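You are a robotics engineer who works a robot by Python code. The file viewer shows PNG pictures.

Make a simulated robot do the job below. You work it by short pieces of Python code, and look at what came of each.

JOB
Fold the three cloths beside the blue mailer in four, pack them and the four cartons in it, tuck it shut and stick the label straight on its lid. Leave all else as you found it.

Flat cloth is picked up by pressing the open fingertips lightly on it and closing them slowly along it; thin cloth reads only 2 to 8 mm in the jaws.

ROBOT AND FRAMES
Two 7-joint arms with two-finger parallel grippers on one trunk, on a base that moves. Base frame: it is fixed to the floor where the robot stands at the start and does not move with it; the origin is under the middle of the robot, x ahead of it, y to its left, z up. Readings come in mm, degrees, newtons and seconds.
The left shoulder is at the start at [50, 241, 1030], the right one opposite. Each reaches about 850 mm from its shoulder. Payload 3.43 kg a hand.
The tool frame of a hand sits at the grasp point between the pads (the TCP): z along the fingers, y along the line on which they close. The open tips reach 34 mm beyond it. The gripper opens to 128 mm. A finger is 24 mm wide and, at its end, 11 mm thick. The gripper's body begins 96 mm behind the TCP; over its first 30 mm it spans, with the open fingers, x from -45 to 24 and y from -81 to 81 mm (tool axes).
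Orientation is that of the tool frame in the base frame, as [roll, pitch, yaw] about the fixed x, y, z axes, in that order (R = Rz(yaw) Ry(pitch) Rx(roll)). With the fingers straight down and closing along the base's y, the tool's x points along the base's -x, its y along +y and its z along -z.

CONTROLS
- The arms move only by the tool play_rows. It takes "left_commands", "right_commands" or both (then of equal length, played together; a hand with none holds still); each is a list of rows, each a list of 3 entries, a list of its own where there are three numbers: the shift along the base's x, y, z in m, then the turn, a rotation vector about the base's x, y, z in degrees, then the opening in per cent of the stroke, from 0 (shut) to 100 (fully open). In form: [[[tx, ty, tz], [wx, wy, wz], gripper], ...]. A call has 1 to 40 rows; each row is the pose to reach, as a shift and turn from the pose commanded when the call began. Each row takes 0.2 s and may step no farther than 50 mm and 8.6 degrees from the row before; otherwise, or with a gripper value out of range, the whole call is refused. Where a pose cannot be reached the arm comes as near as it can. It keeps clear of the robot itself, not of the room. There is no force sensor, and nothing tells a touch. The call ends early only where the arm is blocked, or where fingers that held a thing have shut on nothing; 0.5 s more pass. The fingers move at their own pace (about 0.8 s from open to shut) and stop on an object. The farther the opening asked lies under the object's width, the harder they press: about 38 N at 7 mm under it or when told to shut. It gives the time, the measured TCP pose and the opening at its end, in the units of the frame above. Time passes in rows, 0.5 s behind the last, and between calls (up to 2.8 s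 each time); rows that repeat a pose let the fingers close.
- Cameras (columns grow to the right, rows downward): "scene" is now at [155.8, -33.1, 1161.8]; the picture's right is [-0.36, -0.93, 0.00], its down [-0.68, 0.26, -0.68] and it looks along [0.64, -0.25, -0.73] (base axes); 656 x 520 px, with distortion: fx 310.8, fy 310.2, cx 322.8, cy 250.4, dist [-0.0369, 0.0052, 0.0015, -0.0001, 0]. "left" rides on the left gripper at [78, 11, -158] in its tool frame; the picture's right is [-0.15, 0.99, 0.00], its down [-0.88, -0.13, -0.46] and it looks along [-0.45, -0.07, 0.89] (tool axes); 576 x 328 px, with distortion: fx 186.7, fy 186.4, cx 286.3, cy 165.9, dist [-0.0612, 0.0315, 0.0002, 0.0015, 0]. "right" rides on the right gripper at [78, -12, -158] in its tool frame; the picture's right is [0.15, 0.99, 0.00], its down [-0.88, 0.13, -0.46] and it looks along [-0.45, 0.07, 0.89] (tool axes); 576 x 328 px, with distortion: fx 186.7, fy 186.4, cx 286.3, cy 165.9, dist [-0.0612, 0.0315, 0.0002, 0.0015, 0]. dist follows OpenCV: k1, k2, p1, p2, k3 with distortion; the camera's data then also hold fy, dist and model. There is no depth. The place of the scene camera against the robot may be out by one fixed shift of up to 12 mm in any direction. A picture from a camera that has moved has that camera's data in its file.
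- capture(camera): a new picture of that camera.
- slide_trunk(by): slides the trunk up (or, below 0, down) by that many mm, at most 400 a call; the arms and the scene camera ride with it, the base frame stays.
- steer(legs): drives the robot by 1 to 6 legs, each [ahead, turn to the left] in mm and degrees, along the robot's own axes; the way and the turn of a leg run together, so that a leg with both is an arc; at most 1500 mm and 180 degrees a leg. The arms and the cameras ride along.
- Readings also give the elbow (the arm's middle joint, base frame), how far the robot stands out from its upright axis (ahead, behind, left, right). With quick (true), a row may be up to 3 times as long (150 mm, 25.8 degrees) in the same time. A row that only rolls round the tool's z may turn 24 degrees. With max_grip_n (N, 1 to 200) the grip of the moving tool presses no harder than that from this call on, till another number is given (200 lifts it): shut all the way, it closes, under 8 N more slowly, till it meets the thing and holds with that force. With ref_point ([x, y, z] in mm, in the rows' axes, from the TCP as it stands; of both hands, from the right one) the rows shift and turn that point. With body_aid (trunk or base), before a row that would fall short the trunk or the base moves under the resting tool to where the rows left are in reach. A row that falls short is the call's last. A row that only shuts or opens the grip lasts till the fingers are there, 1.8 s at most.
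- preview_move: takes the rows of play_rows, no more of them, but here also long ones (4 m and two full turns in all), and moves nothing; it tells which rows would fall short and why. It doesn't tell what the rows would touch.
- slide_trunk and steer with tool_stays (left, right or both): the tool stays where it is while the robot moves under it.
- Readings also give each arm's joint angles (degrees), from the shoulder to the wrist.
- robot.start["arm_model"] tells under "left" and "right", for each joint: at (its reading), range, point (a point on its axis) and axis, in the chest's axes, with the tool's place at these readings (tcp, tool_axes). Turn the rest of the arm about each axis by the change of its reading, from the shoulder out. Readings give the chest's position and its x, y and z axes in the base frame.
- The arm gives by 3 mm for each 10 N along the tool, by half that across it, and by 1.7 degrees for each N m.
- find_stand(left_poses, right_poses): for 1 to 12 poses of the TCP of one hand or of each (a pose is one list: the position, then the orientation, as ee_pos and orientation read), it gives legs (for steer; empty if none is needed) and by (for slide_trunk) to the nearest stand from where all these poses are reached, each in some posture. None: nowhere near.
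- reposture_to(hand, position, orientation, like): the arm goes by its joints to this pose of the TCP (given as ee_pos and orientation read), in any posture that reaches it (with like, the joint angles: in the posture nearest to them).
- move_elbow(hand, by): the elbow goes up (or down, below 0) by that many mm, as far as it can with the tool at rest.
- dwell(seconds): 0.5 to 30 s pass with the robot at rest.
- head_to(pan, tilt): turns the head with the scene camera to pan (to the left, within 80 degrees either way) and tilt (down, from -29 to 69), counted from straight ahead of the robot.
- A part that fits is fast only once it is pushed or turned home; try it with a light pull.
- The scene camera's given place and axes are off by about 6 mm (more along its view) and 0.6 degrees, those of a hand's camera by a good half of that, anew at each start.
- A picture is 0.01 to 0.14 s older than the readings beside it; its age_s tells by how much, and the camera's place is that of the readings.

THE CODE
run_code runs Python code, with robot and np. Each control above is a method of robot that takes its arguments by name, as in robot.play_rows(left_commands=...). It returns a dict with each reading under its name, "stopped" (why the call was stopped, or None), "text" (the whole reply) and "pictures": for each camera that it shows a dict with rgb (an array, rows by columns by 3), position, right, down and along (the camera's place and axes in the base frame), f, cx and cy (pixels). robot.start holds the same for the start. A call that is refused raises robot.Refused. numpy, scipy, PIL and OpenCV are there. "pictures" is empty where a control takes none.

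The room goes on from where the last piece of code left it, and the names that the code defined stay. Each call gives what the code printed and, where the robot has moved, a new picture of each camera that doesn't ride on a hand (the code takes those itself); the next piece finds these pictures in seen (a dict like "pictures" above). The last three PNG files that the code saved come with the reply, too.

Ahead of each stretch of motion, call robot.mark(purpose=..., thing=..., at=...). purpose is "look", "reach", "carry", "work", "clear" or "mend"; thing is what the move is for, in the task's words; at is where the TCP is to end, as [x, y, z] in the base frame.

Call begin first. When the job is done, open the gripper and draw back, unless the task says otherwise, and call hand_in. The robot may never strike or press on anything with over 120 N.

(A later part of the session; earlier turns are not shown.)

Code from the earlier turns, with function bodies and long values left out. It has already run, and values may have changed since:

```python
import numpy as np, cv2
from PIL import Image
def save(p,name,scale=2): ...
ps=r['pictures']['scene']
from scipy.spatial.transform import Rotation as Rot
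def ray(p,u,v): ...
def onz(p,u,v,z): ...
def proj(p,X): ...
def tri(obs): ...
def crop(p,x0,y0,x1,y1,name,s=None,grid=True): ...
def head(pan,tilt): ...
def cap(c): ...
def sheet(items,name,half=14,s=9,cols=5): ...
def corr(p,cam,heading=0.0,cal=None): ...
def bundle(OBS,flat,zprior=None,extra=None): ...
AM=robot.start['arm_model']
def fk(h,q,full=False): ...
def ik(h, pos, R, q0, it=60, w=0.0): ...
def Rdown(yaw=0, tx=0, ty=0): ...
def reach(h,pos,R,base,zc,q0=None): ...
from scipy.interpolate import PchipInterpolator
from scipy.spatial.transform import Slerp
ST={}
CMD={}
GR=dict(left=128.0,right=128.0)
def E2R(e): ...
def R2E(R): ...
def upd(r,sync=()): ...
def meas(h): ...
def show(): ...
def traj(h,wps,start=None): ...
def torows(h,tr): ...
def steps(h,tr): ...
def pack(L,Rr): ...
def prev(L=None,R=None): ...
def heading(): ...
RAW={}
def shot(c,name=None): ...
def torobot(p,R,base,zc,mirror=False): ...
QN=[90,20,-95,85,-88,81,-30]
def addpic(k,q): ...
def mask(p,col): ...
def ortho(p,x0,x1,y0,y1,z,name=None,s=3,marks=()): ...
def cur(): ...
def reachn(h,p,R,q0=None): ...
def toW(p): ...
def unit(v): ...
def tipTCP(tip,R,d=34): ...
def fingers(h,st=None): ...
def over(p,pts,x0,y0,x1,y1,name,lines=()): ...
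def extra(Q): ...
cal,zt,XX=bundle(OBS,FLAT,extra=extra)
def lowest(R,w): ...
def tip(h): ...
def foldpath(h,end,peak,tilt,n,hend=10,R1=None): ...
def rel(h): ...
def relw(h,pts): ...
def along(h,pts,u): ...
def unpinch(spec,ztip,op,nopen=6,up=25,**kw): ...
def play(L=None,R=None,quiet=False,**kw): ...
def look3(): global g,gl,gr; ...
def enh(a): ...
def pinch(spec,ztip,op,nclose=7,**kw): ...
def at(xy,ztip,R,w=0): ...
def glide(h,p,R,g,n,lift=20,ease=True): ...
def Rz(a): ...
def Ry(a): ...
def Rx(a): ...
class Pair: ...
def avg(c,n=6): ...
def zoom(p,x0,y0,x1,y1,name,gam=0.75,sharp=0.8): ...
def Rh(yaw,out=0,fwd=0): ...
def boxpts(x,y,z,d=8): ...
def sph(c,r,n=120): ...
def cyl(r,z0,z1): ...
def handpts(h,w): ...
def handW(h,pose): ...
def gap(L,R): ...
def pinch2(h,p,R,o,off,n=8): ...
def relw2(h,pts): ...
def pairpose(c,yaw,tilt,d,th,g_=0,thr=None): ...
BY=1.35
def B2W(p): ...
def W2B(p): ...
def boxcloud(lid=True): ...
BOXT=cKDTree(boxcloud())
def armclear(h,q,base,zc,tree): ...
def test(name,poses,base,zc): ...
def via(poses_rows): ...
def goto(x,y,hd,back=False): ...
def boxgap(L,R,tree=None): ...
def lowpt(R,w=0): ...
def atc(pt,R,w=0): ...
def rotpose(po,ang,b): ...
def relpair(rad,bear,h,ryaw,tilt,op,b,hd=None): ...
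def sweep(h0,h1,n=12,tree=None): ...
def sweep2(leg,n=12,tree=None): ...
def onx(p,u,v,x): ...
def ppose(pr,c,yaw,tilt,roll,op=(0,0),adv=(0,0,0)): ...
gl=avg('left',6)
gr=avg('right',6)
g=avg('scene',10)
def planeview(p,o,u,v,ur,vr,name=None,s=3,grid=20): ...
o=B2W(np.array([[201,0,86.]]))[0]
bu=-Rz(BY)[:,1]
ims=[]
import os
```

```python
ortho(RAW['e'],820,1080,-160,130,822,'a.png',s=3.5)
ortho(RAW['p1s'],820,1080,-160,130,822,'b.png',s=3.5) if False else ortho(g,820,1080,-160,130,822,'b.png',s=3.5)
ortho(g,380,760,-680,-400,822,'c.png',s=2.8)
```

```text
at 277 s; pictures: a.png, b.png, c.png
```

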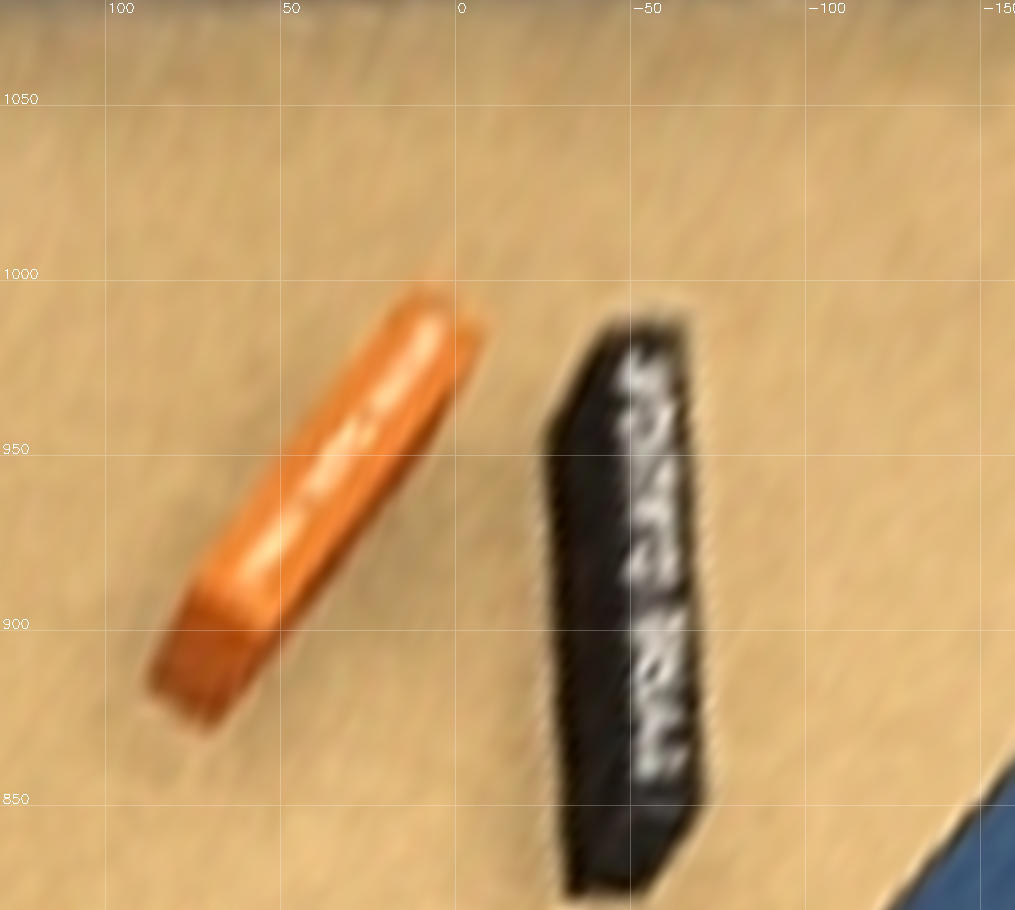

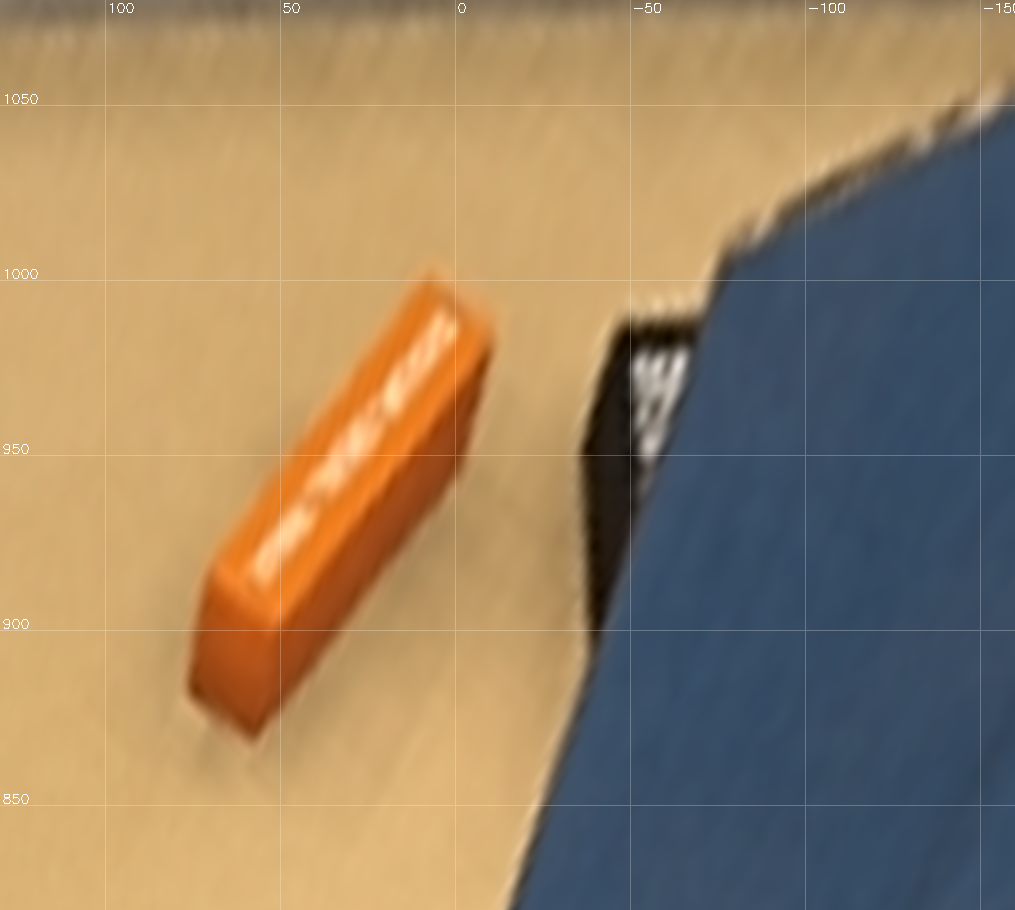

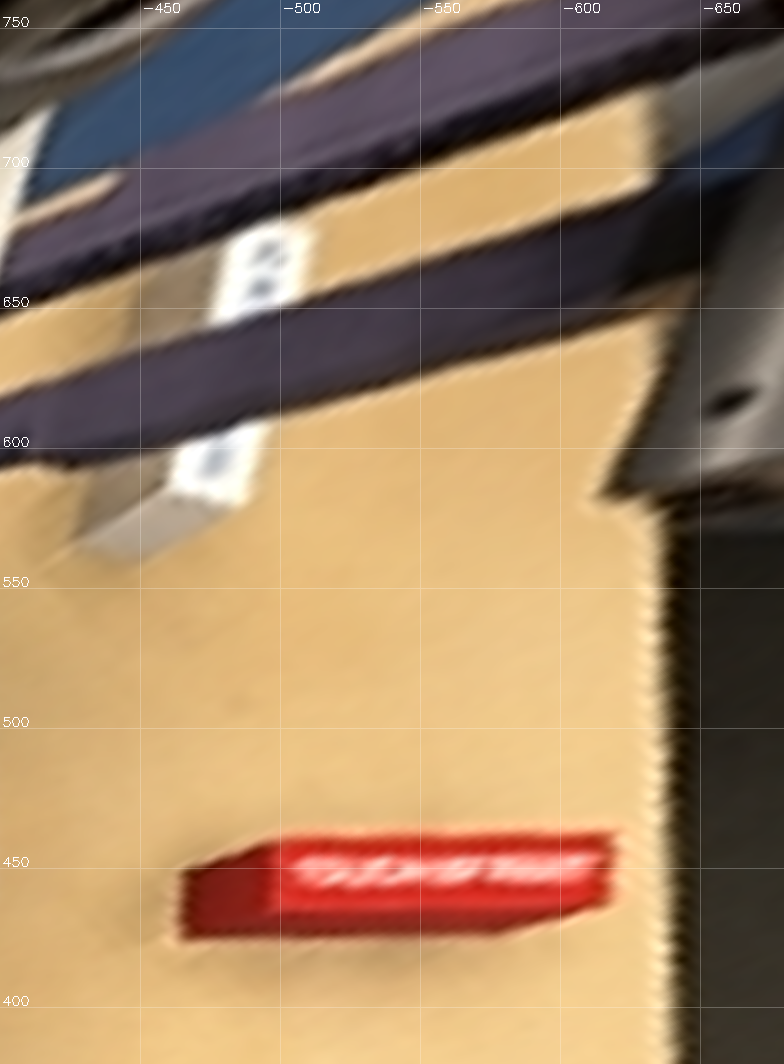

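```python
def cgrasp(xy,yaw,tilt,op,zt=804):
    R=Rz(yaw)@Ry(-tilt)@Rdown(0); return (at(xy,zt,R,op),R,op)
for hd,bx in ((0,200),(-15,178),(-30,139)):
  for by in (-120,-60,0,60):
    for zc in (1130,):
        b=(bx,by,hd); print('---',b,zc)
        for t in (30,40):
            test(f'or{t}',(cgrasp((940,38),-36,t,50),None),b,zc)
            test(f'bl{t}',(cgrasp((895,-58),1.5,t,50),None),b,zc)
```

```text
--- (200, -120, 0) 1130
or30       | l [79, 19, -84, 40, -89, 55, -171] e0/28 arm63 hand184 ch603
bl30       | l [87, 9, -103, 60, -112, 60, -118] e0/0 arm-26 hand92 ch496
or40       | l [76, 29, -85, 54, -90, 43, -171] e0/24 arm98 hand161 ch584
bl40       | l [88, 13, -108, 72, -128, 57, -101] e0/0 arm-26 hand62 ch466
--- (200, -60, 0) 1130
or30       | l [81, 12, -87, 38, -90, 54, -171] e0/22 arm79 hand184 ch575
bl30       | l [86, -2, -103, 49, -111, 61, -118] e0/0 arm-26 hand92 ch496
or40       | l [79, 22, -92, 54, -91, 39, -171] e0/15 arm109 hand161 ch547
bl40       | l [87, 2, -108, 62, -125, 58, -101] e0/0 arm-25 hand62 ch466
--- (200, 0, 0) 1130
or30       | l [81, 3, -88, 30, -90, 53, -171] e0/20 arm89 hand184 ch575
bl30       | l [84, -16, -101, 30, -110, 61, -124] e0/0 arm-40 hand92 ch496
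or40       | l [81, 14, -96, 50, -92, 38, -171] e0/8 arm120 hand161 ch544
bl40       | l [85, -9, -107, 49, -123, 59, -104] e0/0 arm-27 hand62 ch466
--- (200, 60, 0) 1130
or30       | l [81, -12, -86, 11, -89, 53, -171] e3/25 arm73 hand184 ch575
bl30       | l [82, -22, -102, 17, -109, 61, -126] e70/5 arm-11 hand92 ch496
or40       | l [81, 5, -97, 42, -93, 38, -171] e0/5 arm130 hand161 ch544
bl40       | l [80, -22, -103, 24, -123, 57, -113] e43/3 arm-25 hand62 ch466
--- (178, -120, -15) 1130
or30       | l [79, 46, -86, 60, -90, 52, -171] e0/18 arm93 hand184 ch999
bl30       | l [88, 33, -103, 76, -117, 63, -110] e0/0 arm4 hand92 ch488
or40       | l [76, 53, -88, 69, -90, 38, -171] e0/16 arm111 hand161 ch999
bl40       | l [87, 35, -107, 85, -133, 61, -95] e0/0 arm-6 hand62 ch456
--- (178, -60, -15) 1130
or30       | l [82, 39, -92, 59, -91, 51, -171] e0/10 arm111 hand184 ch999
bl30       | l [88, 23, -104, 68, -116, 64, -108] e0/0 arm12 hand92 ch496
or40       | l [82, 46, -98, 70, -93, 35, -171] e0/4 arm124 hand161 ch999
bl40       | l [88, 25, -109, 78, -130, 62, -93] e0/0 arm3 hand62 ch470
--- (178, 0, -15) 1130
or30       | l [83, 31, -94, 56, -93, 50, -171] e0/5 arm122 hand184 ch626
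bl30       | l [87, 11, -104, 57, -113, 64, -109] e0/0 arm6 hand92 ch512
or40       | l [83, 39, -101, 68, -98, 35, -166] e0/0 arm139 hand161 ch626
bl40       | l [88, 14, -109, 68, -127, 63, -93] e0/0 arm3 hand62 ch485
--- (178, 60, -15) 1130
or30       | l [83, 22, -94, 49, -94, 51, -171] e0/2 arm131 hand184 ch578
bl30       | l [85, -2, -102, 39, -111, 64, -114] e0/0 arm-5 hand92 ch527
or40       | l [84, 30, -102, 63, -101, 36, -160] e0/0 arm146 hand161 ch554
bl40       | l [86, 2, -109, 53, -124, 62, -96] e0/0 arm-4 hand62 ch501
--- (139, -120, -30) 1130
or30       | l [73, 67, -81, 64, -88, 51, -171] e0/20 arm90 hand184 ch999
bl30       | l [86, 55, -99, 83, -120, 64, -110] e0/0 arm5 hand92 ch999
or40       | l [66, 73, -79, 73, -86, 37, -171] e0/20 arm102 hand161 ch999
bl40       | l [84, 58, -102, 92, -136, 63, -96] e0/0 arm-3 hand62 ch999
--- (139, -60, -30) 1130
or30       | l [78, 61, -88, 65, -91, 50, -171] e0/11 arm112 hand184 ch999
bl30       | l [87, 45, -101, 77, -119, 65, -106] e0/0 arm16 hand92 ch999
or40       | l [78, 68, -94, 75, -92, 34, -171] e0/7 arm125 hand161 ch999
bl40       | l [86, 47, -105, 86, -134, 64, -92] e0/0 arm6 hand62 ch999
--- (139, 0, -30) 1130
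or30       | l [81, 54, -93, 64, -93, 49, -171] e0/4 arm129 hand184 ch999
bl30       | l [87, 35, -103, 69, -117, 66, -105] e0/0 arm21 hand92 ch999
or40       | l [81, 60, -98, 74, -99, 34, -167] e0/0 arm136 hand161 ch999
bl40       | l [88, 37, -107, 78, -131, 65, -90] e0/0 arm14 hand62 ch509
--- (139, 60, -30) 1130
or30       | l [82, 45, -93, 59, -95, 50, -170] e0/0 arm137 hand184 ch999
bl30       | l [87, 23, -103, 56, -114, 66, -106] e0/0 arm17 hand92 ch535
or40       | l [84, 52, -101, 71, -103, 35, -158] e0/0 arm147 hand161 ch999
bl40       | l [88, 25, -108, 67, -127, 65, -91] e0/0 arm8 hand62 ch510
at 277 s; pictures: none, as the robot has not moved
```

```python
print(AM['left']['range'])
def cgrasp(xy,yaw,tilt,op,zt=804,cam=180):
    R=Rz(yaw)@Ry(-tilt)@Rdown(cam); return (at(xy,zt,R,op),R,op)
for hd,bx in ((-10,190),(-20,165)):
  for by in (-80,-30,20):
    for zc in (1150,1210):
        b=(bx,by,hd); print('---',b,zc)
        test('or/red',(cgrasp((940,38),-36,30,50),cgrasp((448,-550),-90,0,50)),b,zc)
        test('bl/wh',(cgrasp((890,-58),-16,30,60),cgrasp((631,-486),-12,0,50)),b,zc)
```

```text
[[-66.0, 170.0], [-23.0, 147.0], [-147.0, 147.0], [2.0, 144.0], [-164.0, 164.0], [-115.0, 115.0], [-172.0, 172.0]]
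--- (190, -80, -10) 1150
or/red     | l [77, 33, -85, 54, -94, 52, -6] e0/0 arm101 hand183 ch999 | r [74, 89, -89, 119, -98, 77, 111] e0/0 arm196 hand179 ch999
bl/wh      | l [81, 26, -96, 71, -117, 57, 49] e0/0 arm27 hand102 ch495 | r [84, 53, -95, 88, -93, 80, 37] e0/0 arm77 hand44 ch999
--- (190, -80, -10) 1210
or/red     | l [71, 29, -85, 47, -94, 46, -11] e0/0 arm87 hand183 ch999 | r [64, 85, -90, 115, -103, 68, 112] e0/0 arm194 hand179 ch999
bl/wh      | l [75, 23, -97, 65, -121, 51, 50] e0/0 arm19 hand102 ch495 | r [76, 51, -94, 84, -97, 74, 36] e0/0 arm78 hand44 ch999
--- (190, -30, -10) 1150
or/red     | l [78, 27, -87, 52, -97, 51, -1] e0/0 arm113 hand183 ch592 | r [73, 91, -88, 111, -95, 76, 101] e0/0 arm197 hand179 ch999
bl/wh      | l [82, 17, -97, 64, -116, 57, 51] e0/0 arm29 hand102 ch504 | r [83, 56, -94, 82, -92, 80, 28] e0/0 arm79 hand44 ch999
--- (190, -30, -10) 1210
or/red     | l [72, 23, -86, 44, -96, 46, -6] e0/0 arm102 hand183 ch592 | r [65, 87, -90, 107, -99, 67, 102] e0/0 arm194 hand179 ch999
bl/wh      | l [76, 14, -99, 58, -119, 51, 51] e0/0 arm20 hand102 ch504 | r [75, 53, -93, 78, -96, 74, 27] e0/0 arm74 hand44 ch999
--- (190, 20, -10) 1150
or/red     | l [78, 20, -88, 47, -98, 51, 2] e0/0 arm123 hand183 ch563 | r [74, 91, -88, 102, -93, 76, 91] e0/0 arm193 hand179 ch999
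bl/wh      | l [82, 8, -98, 55, -114, 57, 51] e0/0 arm29 hand102 ch513 | r [83, 57, -93, 74, -91, 80, 19] e0/0 arm76 hand44 ch999
--- (190, 20, -10) 1210
or/red     | l [73, 16, -87, 38, -97, 46, -3] e0/0 arm112 hand183 ch563 | r [65, 88, -89, 98, -95, 66, 91] e0/0 arm198 hand179 ch999
bl/wh      | l [76, 5, -99, 48, -117, 51, 50] e0/0 arm21 hand102 ch513 | r [75, 54, -92, 70, -93, 74, 18] e0/0 arm71 hand44 ch999
--- (165, -80, -20) 1150
or/red     | l [75, 48, -84, 61, -94, 51, -4] e0/0 arm105 hand183 ch999 | r [81, 67, -93, 106, -97, 80, 110] e0/0 arm196 hand179 ch999
bl/wh      | l [80, 40, -94, 77, -119, 58, 51] e0/0 arm30 hand102 ch567 | r [85, 30, -96, 66, -90, 80, 28] e0/0 arm77 hand44 ch532
--- (165, -80, -20) 1210
or/red     | l [69, 44, -84, 54, -93, 44, -8] e0/0 arm95 hand183 ch999 | r [72, 65, -92, 102, -102, 74, 110] e0/0 arm199 hand179 ch999
bl/wh      | l [74, 37, -95, 72, -123, 51, 52] e0/0 arm24 hand102 ch567 | r [78, 28, -95, 62, -94, 75, 26] e0/0 arm75 hand44 ch532
--- (165, -30, -20) 1150
or/red     | l [76, 42, -86, 59, -97, 51, 1] e0/0 arm119 hand183 ch999 | r [81, 69, -92, 99, -95, 80, 100] e0/0 arm195 hand179 ch999
bl/wh      | l [81, 32, -96, 72, -118, 58, 54] e0/0 arm35 hand102 ch506 | r [85, 32, -95, 59, -90, 81, 20] e0/0 arm78 hand44 ch607
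--- (165, -30, -20) 1210
or/red     | l [70, 38, -86, 52, -96, 45, -2] e0/0 arm108 hand183 ch999 | r [72, 66, -91, 95, -99, 73, 100] e0/0 arm192 hand179 ch999
bl/wh      | l [75, 29, -97, 66, -122, 52, 55] e0/0 arm29 hand102 ch506 | r [78, 29, -94, 54, -93, 76, 18] e0/0 arm73 hand44 ch607
--- (165, 20, -20) 1150
or/red     | l [77, 35, -87, 56, -99, 51, 6] e0/0 arm126 hand183 ch999 | r [81, 69, -92, 89, -93, 80, 91] e0/0 arm196 hand179 ch999
bl/wh      | l [82, 23, -97, 64, -117, 58, 55] e0/0 arm37 hand102 ch518 | r [84, 32, -94, 49, -89, 81, 10] e0/0 arm73 hand44 ch999
--- (165, 20, -20) 1210
or/red     | l [72, 32, -87, 48, -99, 45, 2] e0/0 arm124 hand183 ch999 | r [72, 66, -91, 85, -96, 72, 90] e0/0 arm194 hand179 ch999
bl/wh      | l [76, 20, -98, 57, -120, 52, 55] e0/0 arm31 hand102 ch518 | r [77, 29, -93, 43, -91, 76, 7] e0/0 arm71 hand44 ch999
at 277 s; pictures: none, as the robot has not moved
```

```python
def drivepath(b,legs,step=25):
    p=np.array(b[:2],float);hd=b[2];out=[(p[0],p[1],hd)]
    for a,t in legs:
        n=max(1,int(max(abs(a)/step,abs(t)/6)))
        for k in range(n):
            m=np.radians(hd+t/n/2); p=p+a/n*np.array([np.cos(m),np.sin(m)]); hd+=t/n; out.append((p[0],p[1],hd))
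    return out
def movepose(po,b0,b1):
    Q=Rz(b1[2]-b0[2]); return (Q@(po[0]-[b0[0],b0[1],0])+[b1[0],b1[1],0],Q@po[1],po[2])
def edge_x(y): return 333+(289-333)*(y+676)/(879+676)
def drivecheck(legs,poses=None,qs=None,tree=None,zc=None):
    tree=tree or BOXT; b,z_=cur(); zc=zc or z_
    poses=poses or {h:(*CMD[h],GR[h]) for h in('left','right')}; qs=qs or {h:np.array(ST[h+'_joint angles']) for h in('left','right')}
    res={}
    for bb in drivepath(b,legs):
        for h in poses:
            for k,v in(('arm',armclear(h,qs[h],bb,zc,tree)),('hand',tree.query(handW(h,movepose(poses[h],b,bb)))[0].min())):
                if v<res.get(h+k,(1e9,))[0]: res[h+k]=(round(float(v)),np.round(bb).tolist())
        v=min(edge_x(c[1])-c[0] for c in [np.array(bb[:2])+Rz(bb[2])[:2,:2]@[70,s*190] for s in(1,-1)])
        if v<res.get('body',(1e9,))[0]: res['body']=(round(float(v)),np.round(bb).tolist())
    print('end',np.round(bb,1),res)
b,zc=cur()
legs=[[0,-63],[235,0],[215,85]]
def relpose(b,x,y,z,R,op): return (Rz(b[2])@[x,y,0]+[b[0],b[1],z],Rz(b[2])@R,op)
for (lx,ly,lz,lR),(rx,ry,rz,rR) in [((300,130,1060,Rh(130,10)),(300,-190,1040,Rdown(20))),((290,60,1080,Rh(130,15)),(290,-230,1040,Rdown(20))),((280,150,1120,Rdown(170)),(290,-230,1040,Rdown(20)))]:
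    po={'left':relpose(b,lx,ly,lz,lR,50),'right':relpose(b,rx,ry,rz,rR,50)}
    test('t',(po['left'],po['right']),b,zc)
    qs={h:reach(h,po[h][0],po[h][1],b,zc,QN)[0] for h in po}
    drivecheck(legs,po,qs)
```

```text
t          | l [121, 48, -85, 132, -62, 88, 37] e0/0 arm308 hand215 ch209 | r [118, 53, -88, 130, -61, 97, -121] e0/0 arm345 hand195 ch244
end [ 166.3 -107.6  -11.9] {'leftarm': (20, [70.0, -37.0, -60.0]), 'lefthand': (40, [166.0, -108.0, -12.0]), 'rightarm': (179, [166.0, -108.0, -12.0]), 'righthand': (121, [166.0, -108.0, -12.0]), 'body': (23, [80.0, 285.0, -65.0])}
t          | l [123, 36, -81, 129, -63, 83, 47] e0/0 arm328 hand221 ch191 | r [118, 62, -87, 133, -61, 101, -126] e0/0 arm375 hand220 ch241
end [ 166.3 -107.6  -11.9] {'leftarm': (52, [78.0, -50.0, -54.0]), 'lefthand': (71, [166.0, -108.0, -12.0]), 'rightarm': (206, [166.0, -108.0, -12.0]), 'righthand': (130, [166.0, -108.0, -12.0]), 'body': (23, [80.0, 285.0, -65.0])}
t          | l [133, 43, -89, 121, -47, 99, 72] e0/0 arm340 hand256 ch224 | r [118, 62, -87, 133, -61, 101, -126] e0/0 arm375 hand220 ch241
end [ 166.3 -107.6  -11.9] {'leftarm': (68, [70.0, -37.0, -60.0]), 'lefthand': (96, [151.0, -104.0, -18.0]), 'rightarm': (206, [166.0, -108.0, -12.0]), 'righthand': (130, [166.0, -108.0, -12.0]), 'body': (23, [80.0, 285.0, -65.0])}
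at 277 s; pictures: none, as the robot has not moved
```

```python
b,zc=cur()
pl_=relpose(b,280,150,1120,Rdown(172),55); pr_=relpose(b,290,-230,1050,Rdown(10),55)
L=traj('left',[((460,-40,1020),None,35,3),(pl_[0],pl_[1],55,7)])
L=[(p,R_,g_) for (p,_,g_),(_,R_,_) in zip(L,traj('left',[(pl_[0],pl_[1],55,10)]))]
R=traj('right',[((440,-200,1020),None,35,3),(pr_[0],pr_[1],55,7)])
R=[(p,R_,g_) for (p,_,g_),(_,R_,_) in zip(R,traj('right',[(pr_[0],pr_[1],55,10)]))]
print(boxgap(L,R),gap(L,R)); prev(L,R)
robot.mark(purpose='reach',thing='cartons',at=pl_[0].round().tolist())
play(L,R)
drivecheck(legs)
```

```text
[[66, 79, 86, 95, 114, 123, 141, 173, 217, 256], [72, 85, 95, 100, 111, 125, 138, 158, 186, 221]] [29, 39, 58, 85, 94, 111, 132, 152, 186, 221]
rows 10 {'left': (np.float64(56.7), np.float64(5.8)), 'right': (np.float64(53.3), np.float64(6.7))}
every row is in reach
Traceback (most recent call last):
  File "code117", line 9, in <module>
    play(L,R)
    ~~~~^^^^^
  File "code34", line 5, in play
    s=steps(h,t); assert kw.get('quick') or (s[0]<=50 and s[1]<=8.6),(h,s)
                         ^^^^^^^^^^^^^^^^^^^^^^^^^^^^^^^^^^^^^^^^^^^
AssertionError: ('left', (np.float64(56.7), np.float64(5.8)))
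at 277 s; pictures: scene
```

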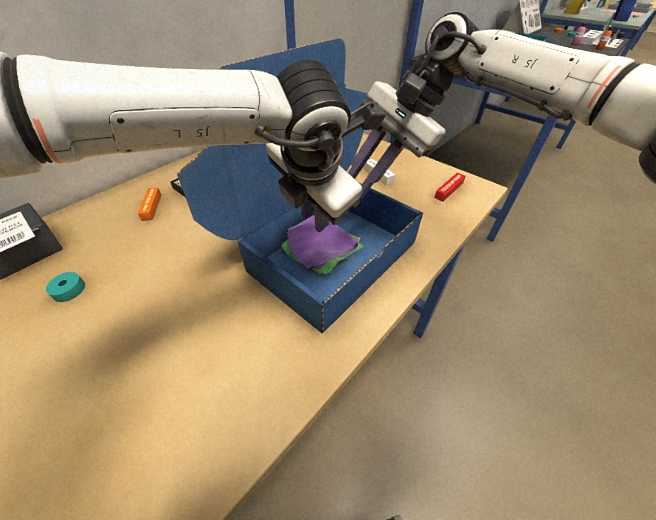

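```python
def flow(h,pts,R,g,n,start=None):
    """smooth path through pts with even speed (eased ends); the turn and the opening spread over the whole way"""
    p0,R0=start[:2] if start else CMD[h]; g0=start[2] if start else GR[h]
    P_=np.array([p0]+[np.array(p,float) for p in pts]); d=np.r_[0,np.cumsum(np.linalg.norm(np.diff(P_,axis=0),axis=1)+1e-6)]
    f=PchipInterpolator(d/d[-1],P_) if len(P_)>2 else (lambda s:P_[0]+(P_[1]-P_[0])*s)
    sl=Slerp([0,1],Rot.from_matrix([R0,R]));out=[]
    for k in range(1,n+1):
        u=k/n; s=0.7*u+0.3*(0.5-0.5*np.cos(np.pi*u))
        out.append((np.array(f(min(s,1))),sl(u).as_matrix(),g0+(g-g0)*u))
    return out
L=flow('left',[(460,-40,1020),pl_[0]],pl_[1],55,12); R=flow('right',[(440,-200,1020),pr_[0]],pr_[1],55,12)
print(boxgap(L,R),gap(L,R))
robot.mark(purpose='reach',thing='cartons',at=pl_[0].round().tolist())
play(L,R)
drivecheck(legs)
```

```text
[[64, 76, 86, 94, 110, 122, 133, 152, 179, 209, 239, 256], [73, 86, 96, 100, 109, 123, 134, 147, 164, 183, 203, 221]] [29, 38, 54, 79, 98, 111, 132, 147, 163, 183, 205, 221]
left pos [ 396.   253.3 1119.7] err [-0.3 -0.1 -0.3] ang 0.2 w 55.0 q [129, 43, -84, 122, -48, 101, 76] elb [520.0, 518.0, 1287.0]
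right pos [ 192.9  -67.9 1050.2] err [ 0.  -0.2  0.2] ang 0.3 w 55.0 q [120, 62, -87, 132, -60, 102, -116] elb [-41.0, -242.0, 1216.0]
t 279.9 chest [80.4, 284.4, 1134.5] base [81.6, 287.3, -34.0] stopped None
end [ 166.4 -108.1  -11.9] {'leftarm': (58, [70.0, -38.0, -60.0]), 'lefthand': (97, [166.0, -108.0, -12.0]), 'rightarm': (213, [166.0, -108.0, -12.0]), 'righthand': (138, [166.0, -108.0, -12.0]), 'body': (23, [80.0, 284.0, -65.0])}
at 280 s; pictures: scene
```

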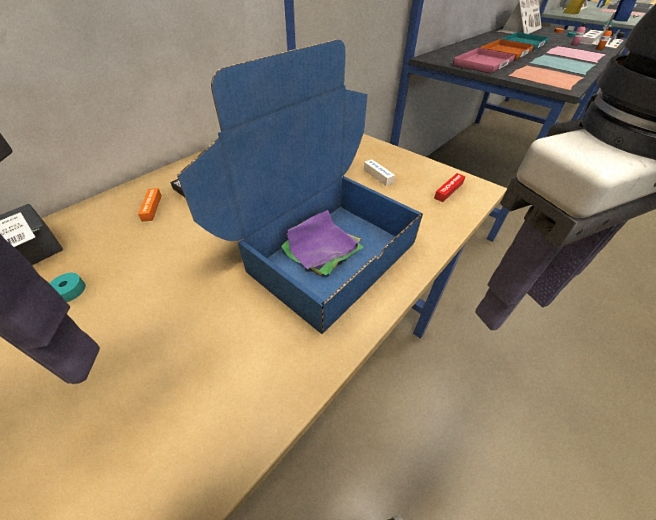

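```python
gA=avg('scene',10); RAW['gA']=gA
robot.mark(purpose='reach',thing='cartons',at=[470,0,1120])
r=robot.steer(legs=[[0,-63],[220,0]]); upd(r,sync=('left','right')); show()
b,zc=cur()
for L_,T_ in ((215,-12-b[2]),(230,-12-b[2]),(245,-12-b[2])): drivecheck([[L_,T_]])
```

```text
left pos [ 154.6 -233.5 1119.6] err [0. 0. 0.] ang 0.0 w 55.0 q [129, 43, -84, 122, -48, 101, 76] elb [447.0, -232.0, 1286.0]
right pos [-222.1 -187.8 1050.2] err [0. 0. 0.] ang 0.0 w 55.0 q [120, 62, -87, 132, -60, 102, -116] elb [-480.0, -51.0, 1216.0]
t 284.7 chest [47.6, 65.3, 1134.5] base [44.9, 66.8, -98.5] stopped None
end [159.  -95.1 -12. ] {'leftarm': (61, [63.0, -24.0, -61.0]), 'lefthand': (104, [130.0, -86.0, -24.0]), 'rightarm': (214, [159.0, -95.0, -12.0]), 'righthand': (135, [159.0, -95.0, -12.0]), 'body': (39, [116.0, -78.0, -31.0])}
end [ 166.7 -106.3  -12. ] {'leftarm': (60, [65.0, -30.0, -61.0]), 'lefthand': (97, [167.0, -106.0, -12.0]), 'rightarm': (212, [167.0, -106.0, -12.0]), 'righthand': (138, [167.0, -106.0, -12.0]), 'body': (35, [136.0, -96.0, -24.0])}
end [ 174.5 -117.5  -12. ] {'leftarm': (59, [75.0, -51.0, -55.0]), 'lefthand': (89, [175.0, -117.0, -12.0]), 'rightarm': (211, [175.0, -117.0, -12.0]), 'righthand': (142, [175.0, -117.0, -12.0]), 'body': (29, [141.0, -107.0, -24.0])}
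at 285 s; pictures: scene
```

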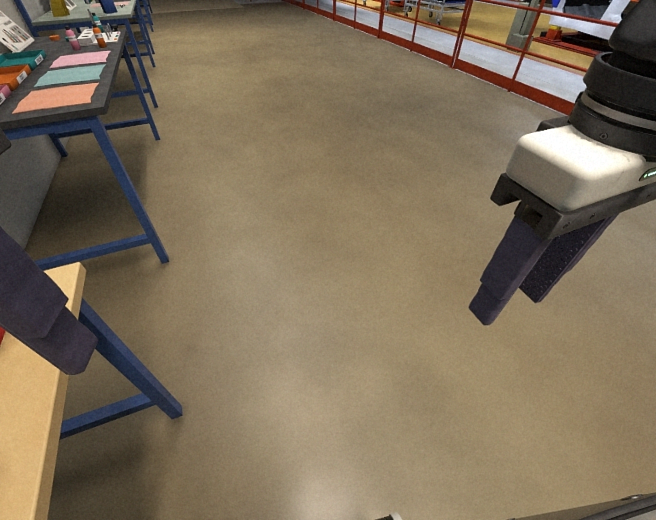

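```python
lg=[[205,85],[18,0]]; drivecheck(lg)
r=robot.steer(legs=lg); upd(r,sync=('left','right')); show(); print([l for l in r['text'].split('\n') if 'stands' in l or 'head' in l])
look3(); g=avg('scene',6)
zoom(gl,0,0,576,328,'a.png'); zoom(gr,0,0,576,328,'b.png')
```

```text
end [169.7 -93.7 -13.5] {'leftarm': (61, [62.0, -20.0, -62.0]), 'lefthand': (91, [170.0, -94.0, -13.0]), 'rightarm': (213, [170.0, -94.0, -13.0]), 'righthand': (135, [152.0, -89.0, -13.0]), 'body': (30, [170.0, -94.0, -13.0])}
left pos [ 475.2  -26.8 1119.5] err [0. 0. 0.] ang 0.0 w 55.0 q [129, 43, -84, 122, -48, 101, 76] elb [511.0, 264.0, 1286.0]
right pos [ 382.2 -394.6 1050.2] err [0. 0. 0.] ang 0.0 w 55.0 q [119, 62, -87, 132, -60, 102, -116] elb [214.0, -633.0, 1216.0]
t 289.5 chest [165.2, -94.9, 1134.5] base [166.8, -95.2, -15.6] stopped None
['robot x, y, heading: [166.8, -95.2, -15.6]', 'stands out: [380.0, 280.0, 500.0, 560.0]', 'head pan, tilt: [-11.9, 45.0]']
at 289 s; pictures: scene, a.png, b.png
```

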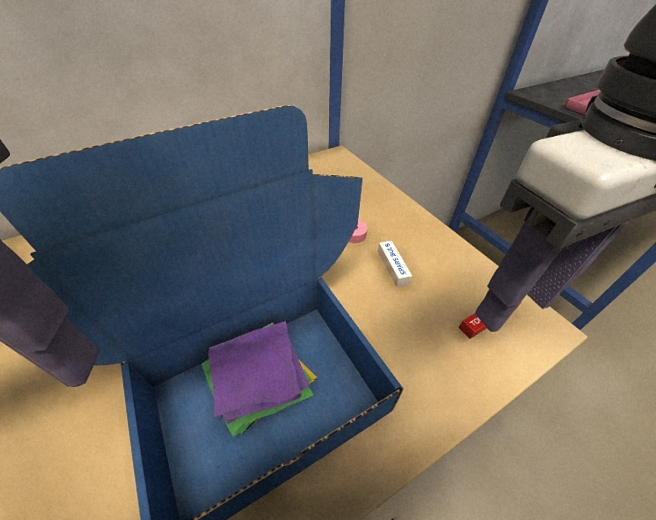

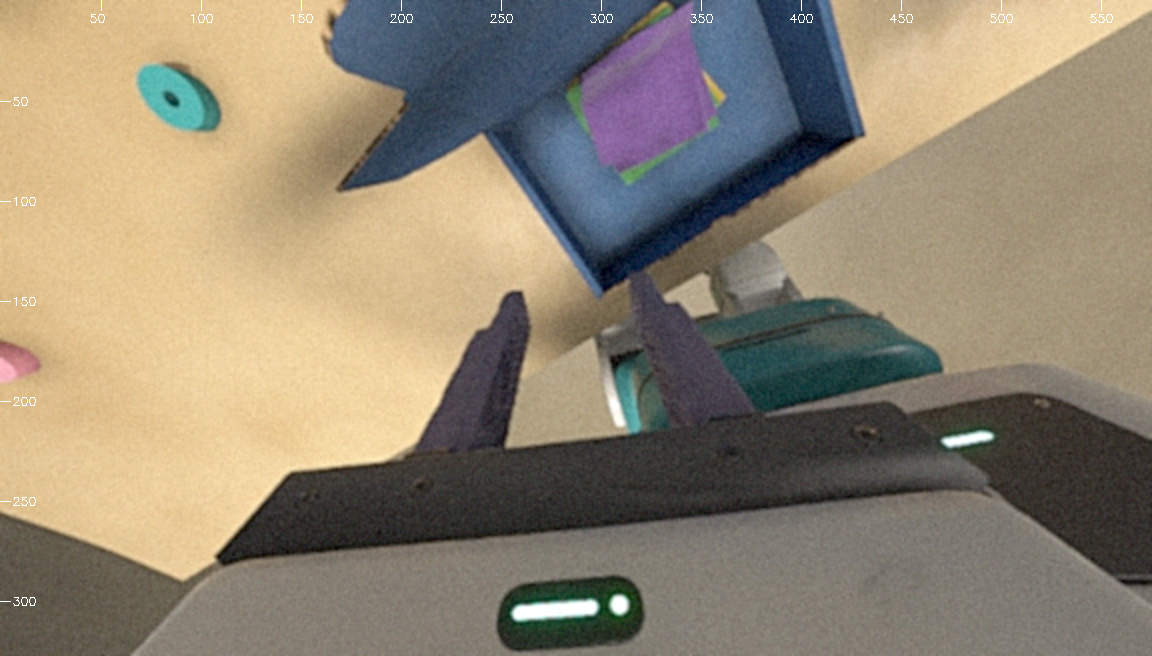

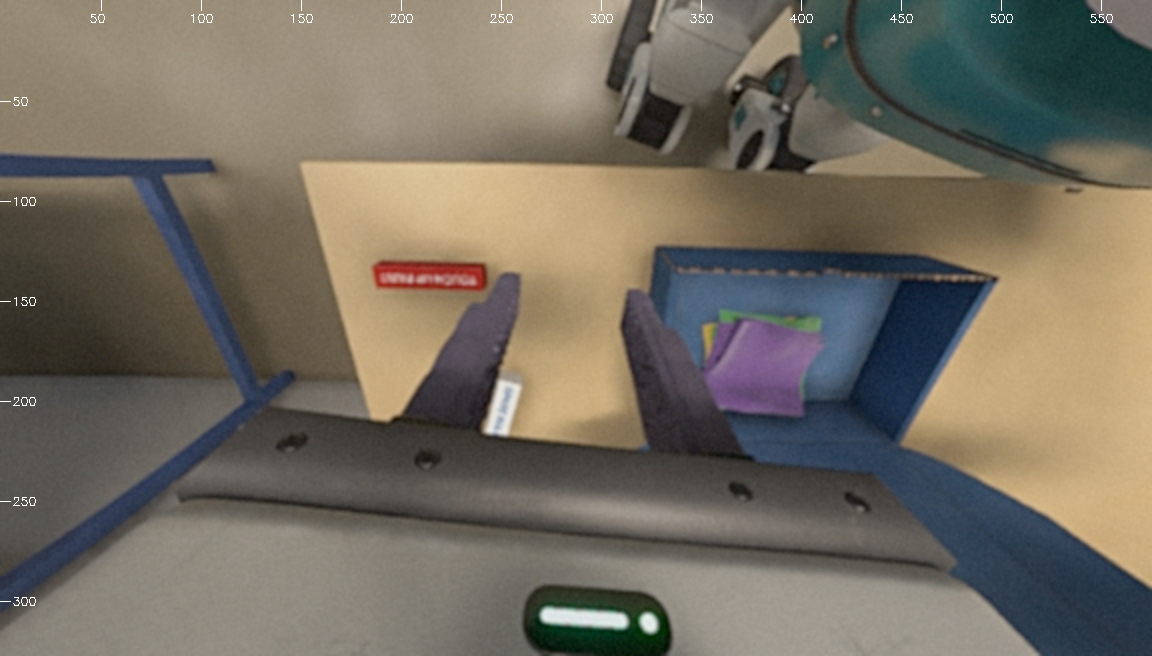

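```python
ortho(g,550,720,-550,-420,823,'a.png',s=6)
ortho(gA,550,720,-550,-420,823,'b.png',s=6)
b,zc=cur()
og=cgrasp((942,37),-36,30,55,zt=850); wg=cgrasp((631,-486),-12,0,55,zt=865,cam=0)
L=flow('left',[(530,110,1095),(690,160,1010),(840,100,920),og[0]],og[1],55,16)
R=flow('right',[(500,-470,990),wg[0]],wg[1],55,16)
print(boxgap(L,R)); prev(L,R)
for i in range(1,16,2): test(str(i),(L[i],R[i]),b,zc)
```

```text
[[83, 72, 70, 67, 50, 38, 50, 57, 66, 79, 93, 114, 139, 156, 171, 185], [139, 139, 139, 139, 121, 104, 87, 71, 58, 48, 45, 44, 43, 41, 41, 44]]
rows 16 {'left': (np.float64(50.3), np.float64(2.0)), 'right': (np.float64(21.8), np.float64(0.4))}
every row is in reach
1          | l [133, 60, -87, 129, -50, 104, 65] e0/0 arm187 hand72 ch220 | r [118, 63, -90, 128, -64, 101, -121] e0/0 arm218 hand139 ch282
3          | l [127, 74, -84, 130, -59, 109, 51] e0/0 arm191 hand67 ch999 | r [115, 62, -92, 123, -70, 100, -127] e0/0 arm200 hand139 ch317
5          | l [115, 82, -81, 125, -72, 105, 35] e0/0 arm187 hand38 ch999 | r [111, 61, -94, 116, -74, 99, -132] e0/0 arm183 hand104 ch387
7          | l [104, 81, -83, 114, -84, 93, 20] e0/0 arm166 hand57 ch999 | r [108, 57, -95, 109, -78, 96, -135] e0/0 arm157 hand71 ch999
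9          | l [95, 75, -85, 102, -90, 81, 12] e0/0 arm147 hand79 ch999 | r [104, 53, -96, 101, -81, 93, -138] e0/0 arm131 hand48 ch456
11         | l [89, 64, -85, 89, -93, 71, 8] e0/0 arm130 hand114 ch999 | r [100, 48, -97, 92, -83, 91, -141] e0/0 arm109 hand44 ch468
13         | l [85, 53, -85, 73, -93, 63, 1] e0/0 arm118 hand156 ch999 | r [97, 43, -97, 84, -85, 89, -144] e0/0 arm96 hand41 ch499
15         | l [82, 43, -84, 57, -91, 58, -8] e0/0 arm97 hand185 ch999 | r [94, 38, -96, 76, -86, 87, -146] e0/0 arm89 hand44 ch526
at 289 s; pictures: scene, a.png, b.png
```

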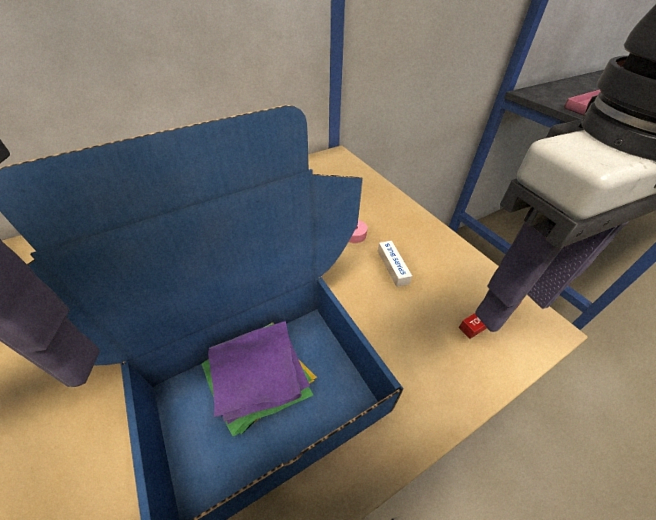

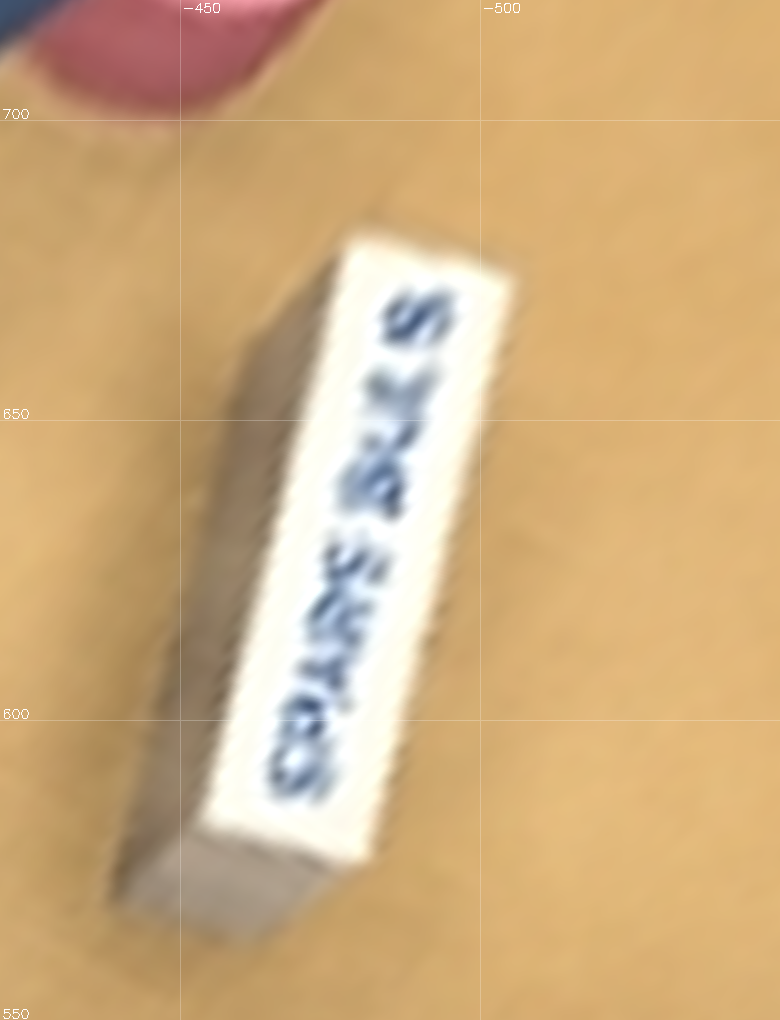

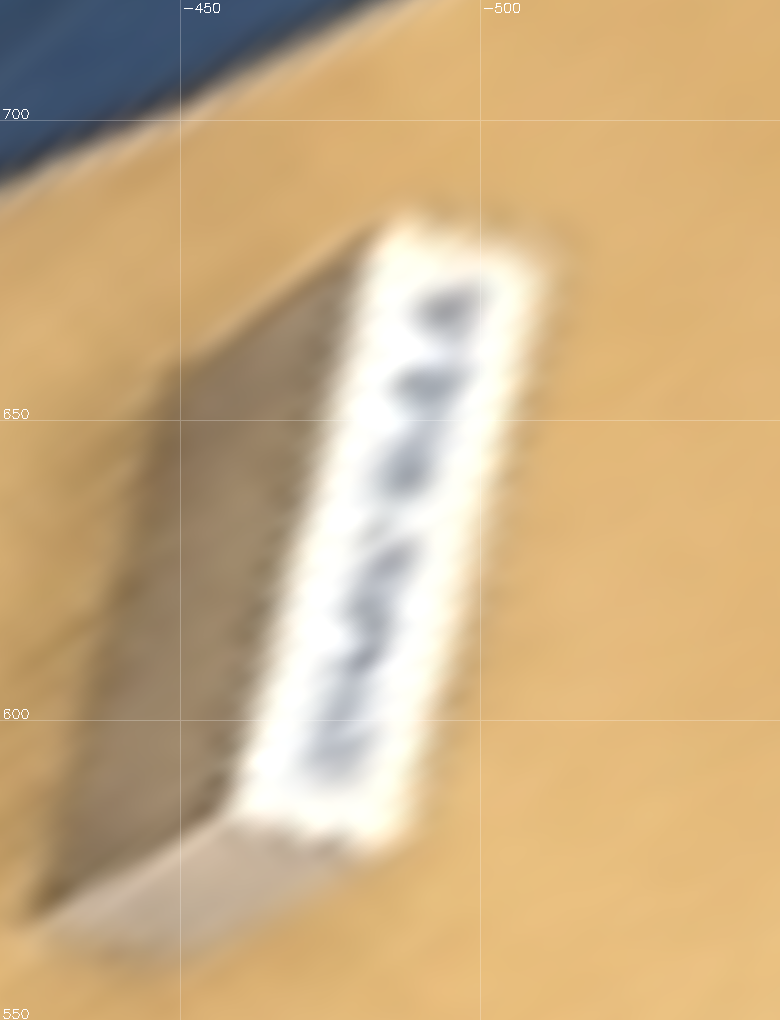

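```python
og=cgrasp((942,37),-36,30,55,zt=850); wg=cgrasp((628,-479),-14,0,55,zt=865,cam=0)
L=flow('left',[(530,115,1095),(690,165,1010),(840,100,920),og[0]],og[1],55,17)
R=flow('right',[(500,-470,990),wg[0]],wg[1],55,14)
robot.mark(purpose='reach',thing='orange and white cartons',at=og[0].round().tolist())
play(L,R)
gl=avg('left',4);gr=avg('right',4)
ortho(gl,820,1040,-110,110,822,'a.png',s=4); ortho(gr,550,720,-550,-420,823,'b.png',s=5); zoom(gl,0,0,576,328,'c.png')
```

```text
left pos [928.   47.2 884.9] err [-0.2  0.2 -0. ] ang 0.5 w 55.0 q [87, 43, -93, 57, -85, 55, -8] elb [564.0, 246.0, 1121.0]
right pos [ 628.4 -479.2  898.8] err [ 0.4 -0.2 -0.2] ang 0.1 w 55.0 q [95, 38, -99, 78, -85, 86, -143] elb [346.0, -579.0, 1156.0]
t 293.3 chest [165.5, -95.0, 1135.4] base [166.9, -95.2, -15.6] stopped None
at 293 s; pictures: scene, a.png, b.png, c.png
```

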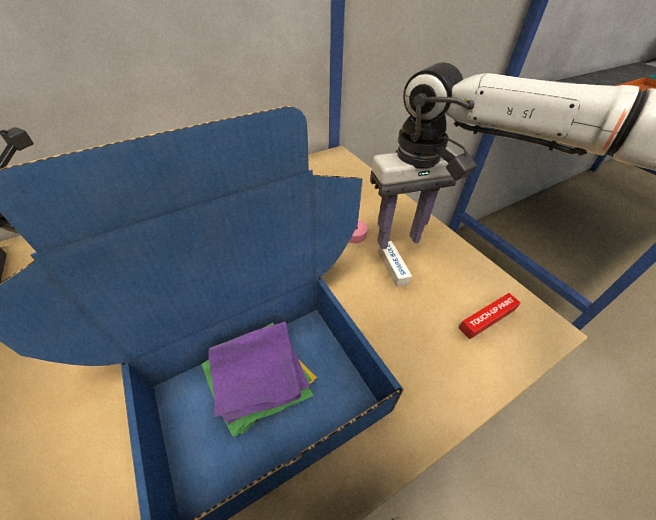

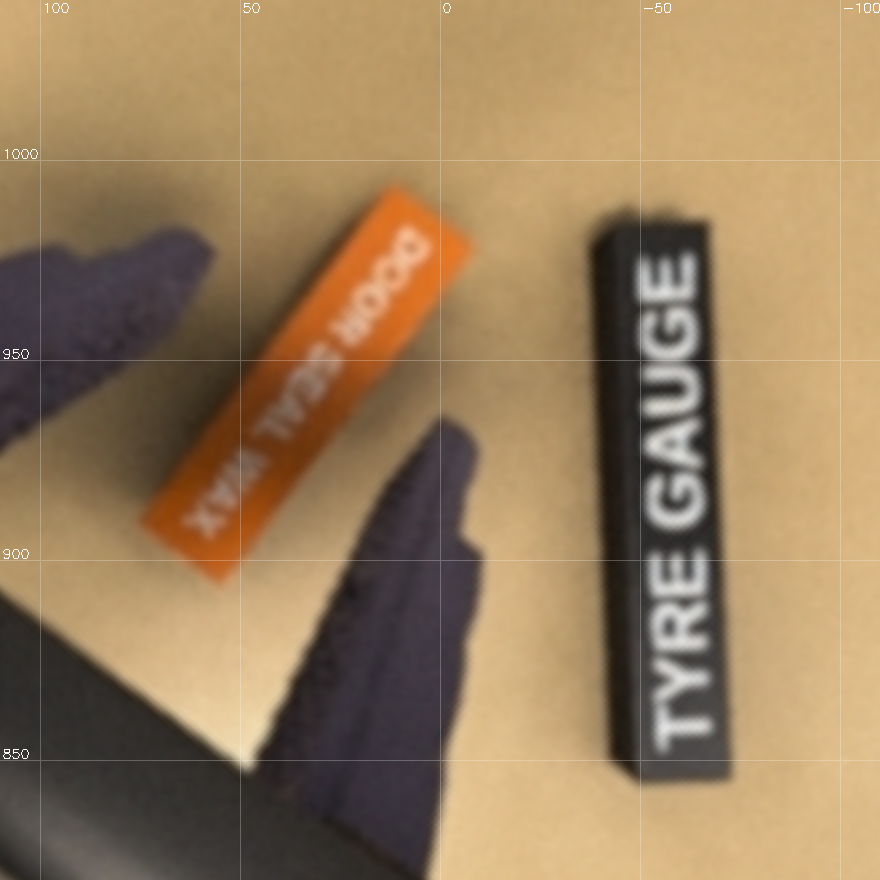

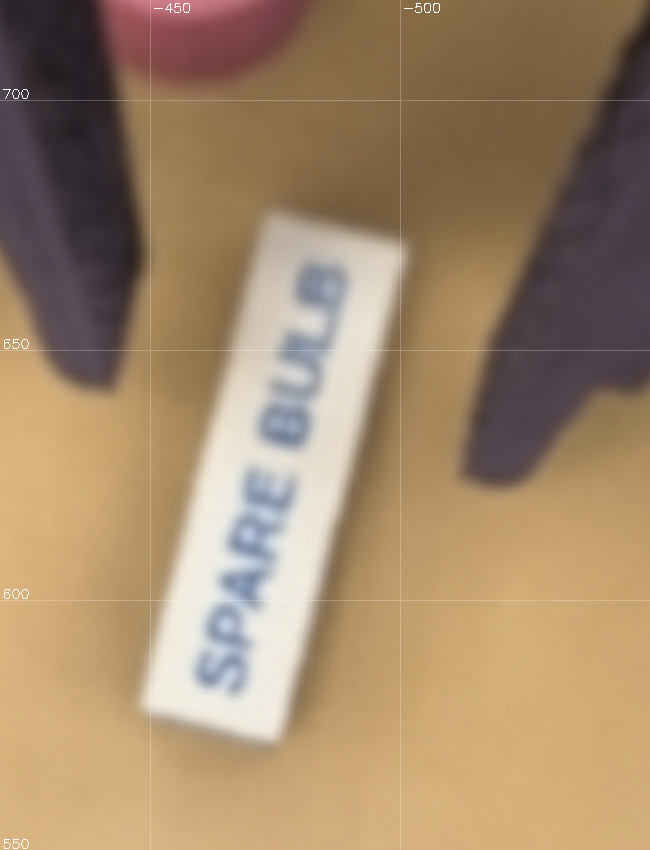

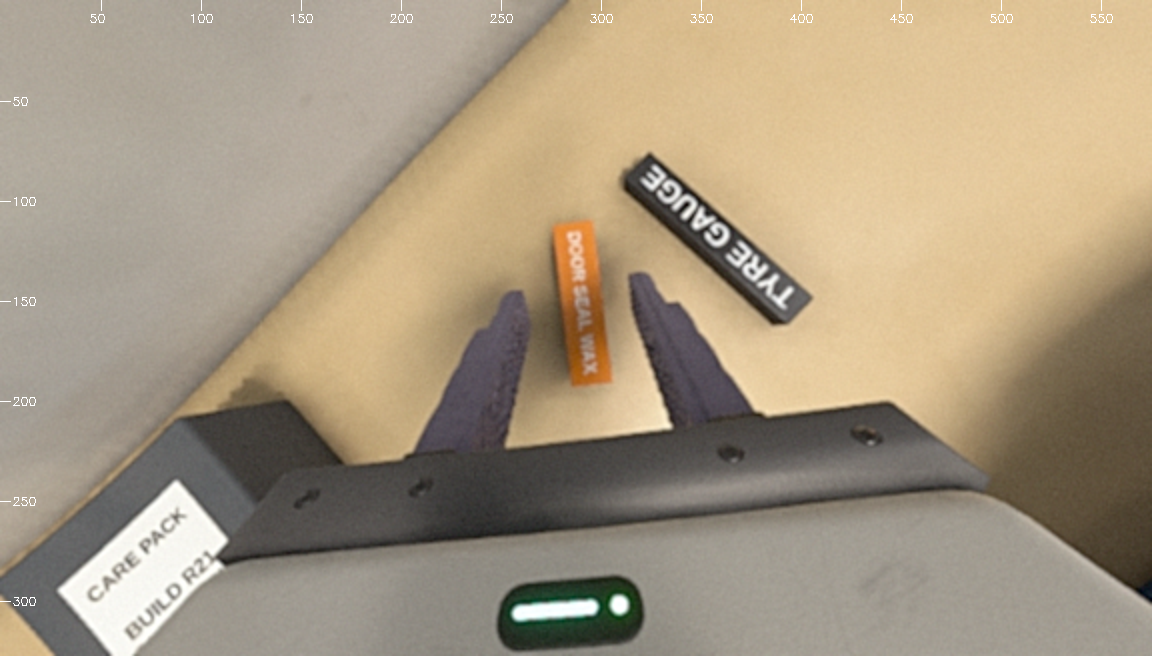

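```python
og=cgrasp((947,30.7),-37,30,48,zt=806); wg=cgrasp((624.5,-475),-14,0,50,zt=804.5,cam=0)
L=traj('left',[(og[0],og[1],48,4),(og[0],og[1],0,1),(None,None,0,4)])
R=traj('right',[(wg[0],wg[1],50,4),(wg[0],wg[1],0,1),(None,None,0,4)])
robot.mark(purpose='reach',thing='orange and white cartons',at=og[0].round().tolist())
play(L,R,max_grip_n=15)
look3(); zoom(gl,180,40,420,240,'a.png'); zoom(gr,180,40,420,240,'b.png')
```

```text
left pos [933.6  41.2 840.5] err [ 0.2  0.3 -0.4] ang 0.2 w 25.0 q [83, 40, -95, 51, -82, 49, -12] elb [569.0, 230.0, 1102.0]
right pos [ 624.8 -475.1  838.4] err [ 0.3 -0.1 -0.1] ang 0.3 w 26.9 q [90, 38, -101, 78, -88, 80, -142] elb [349.0, -578.0, 1130.0]
t 297.4 chest [165.6, -95.0, 1135.5] base [166.9, -95.2, -15.6] stopped None
at 297 s; pictures: scene, a.png, b.png
```

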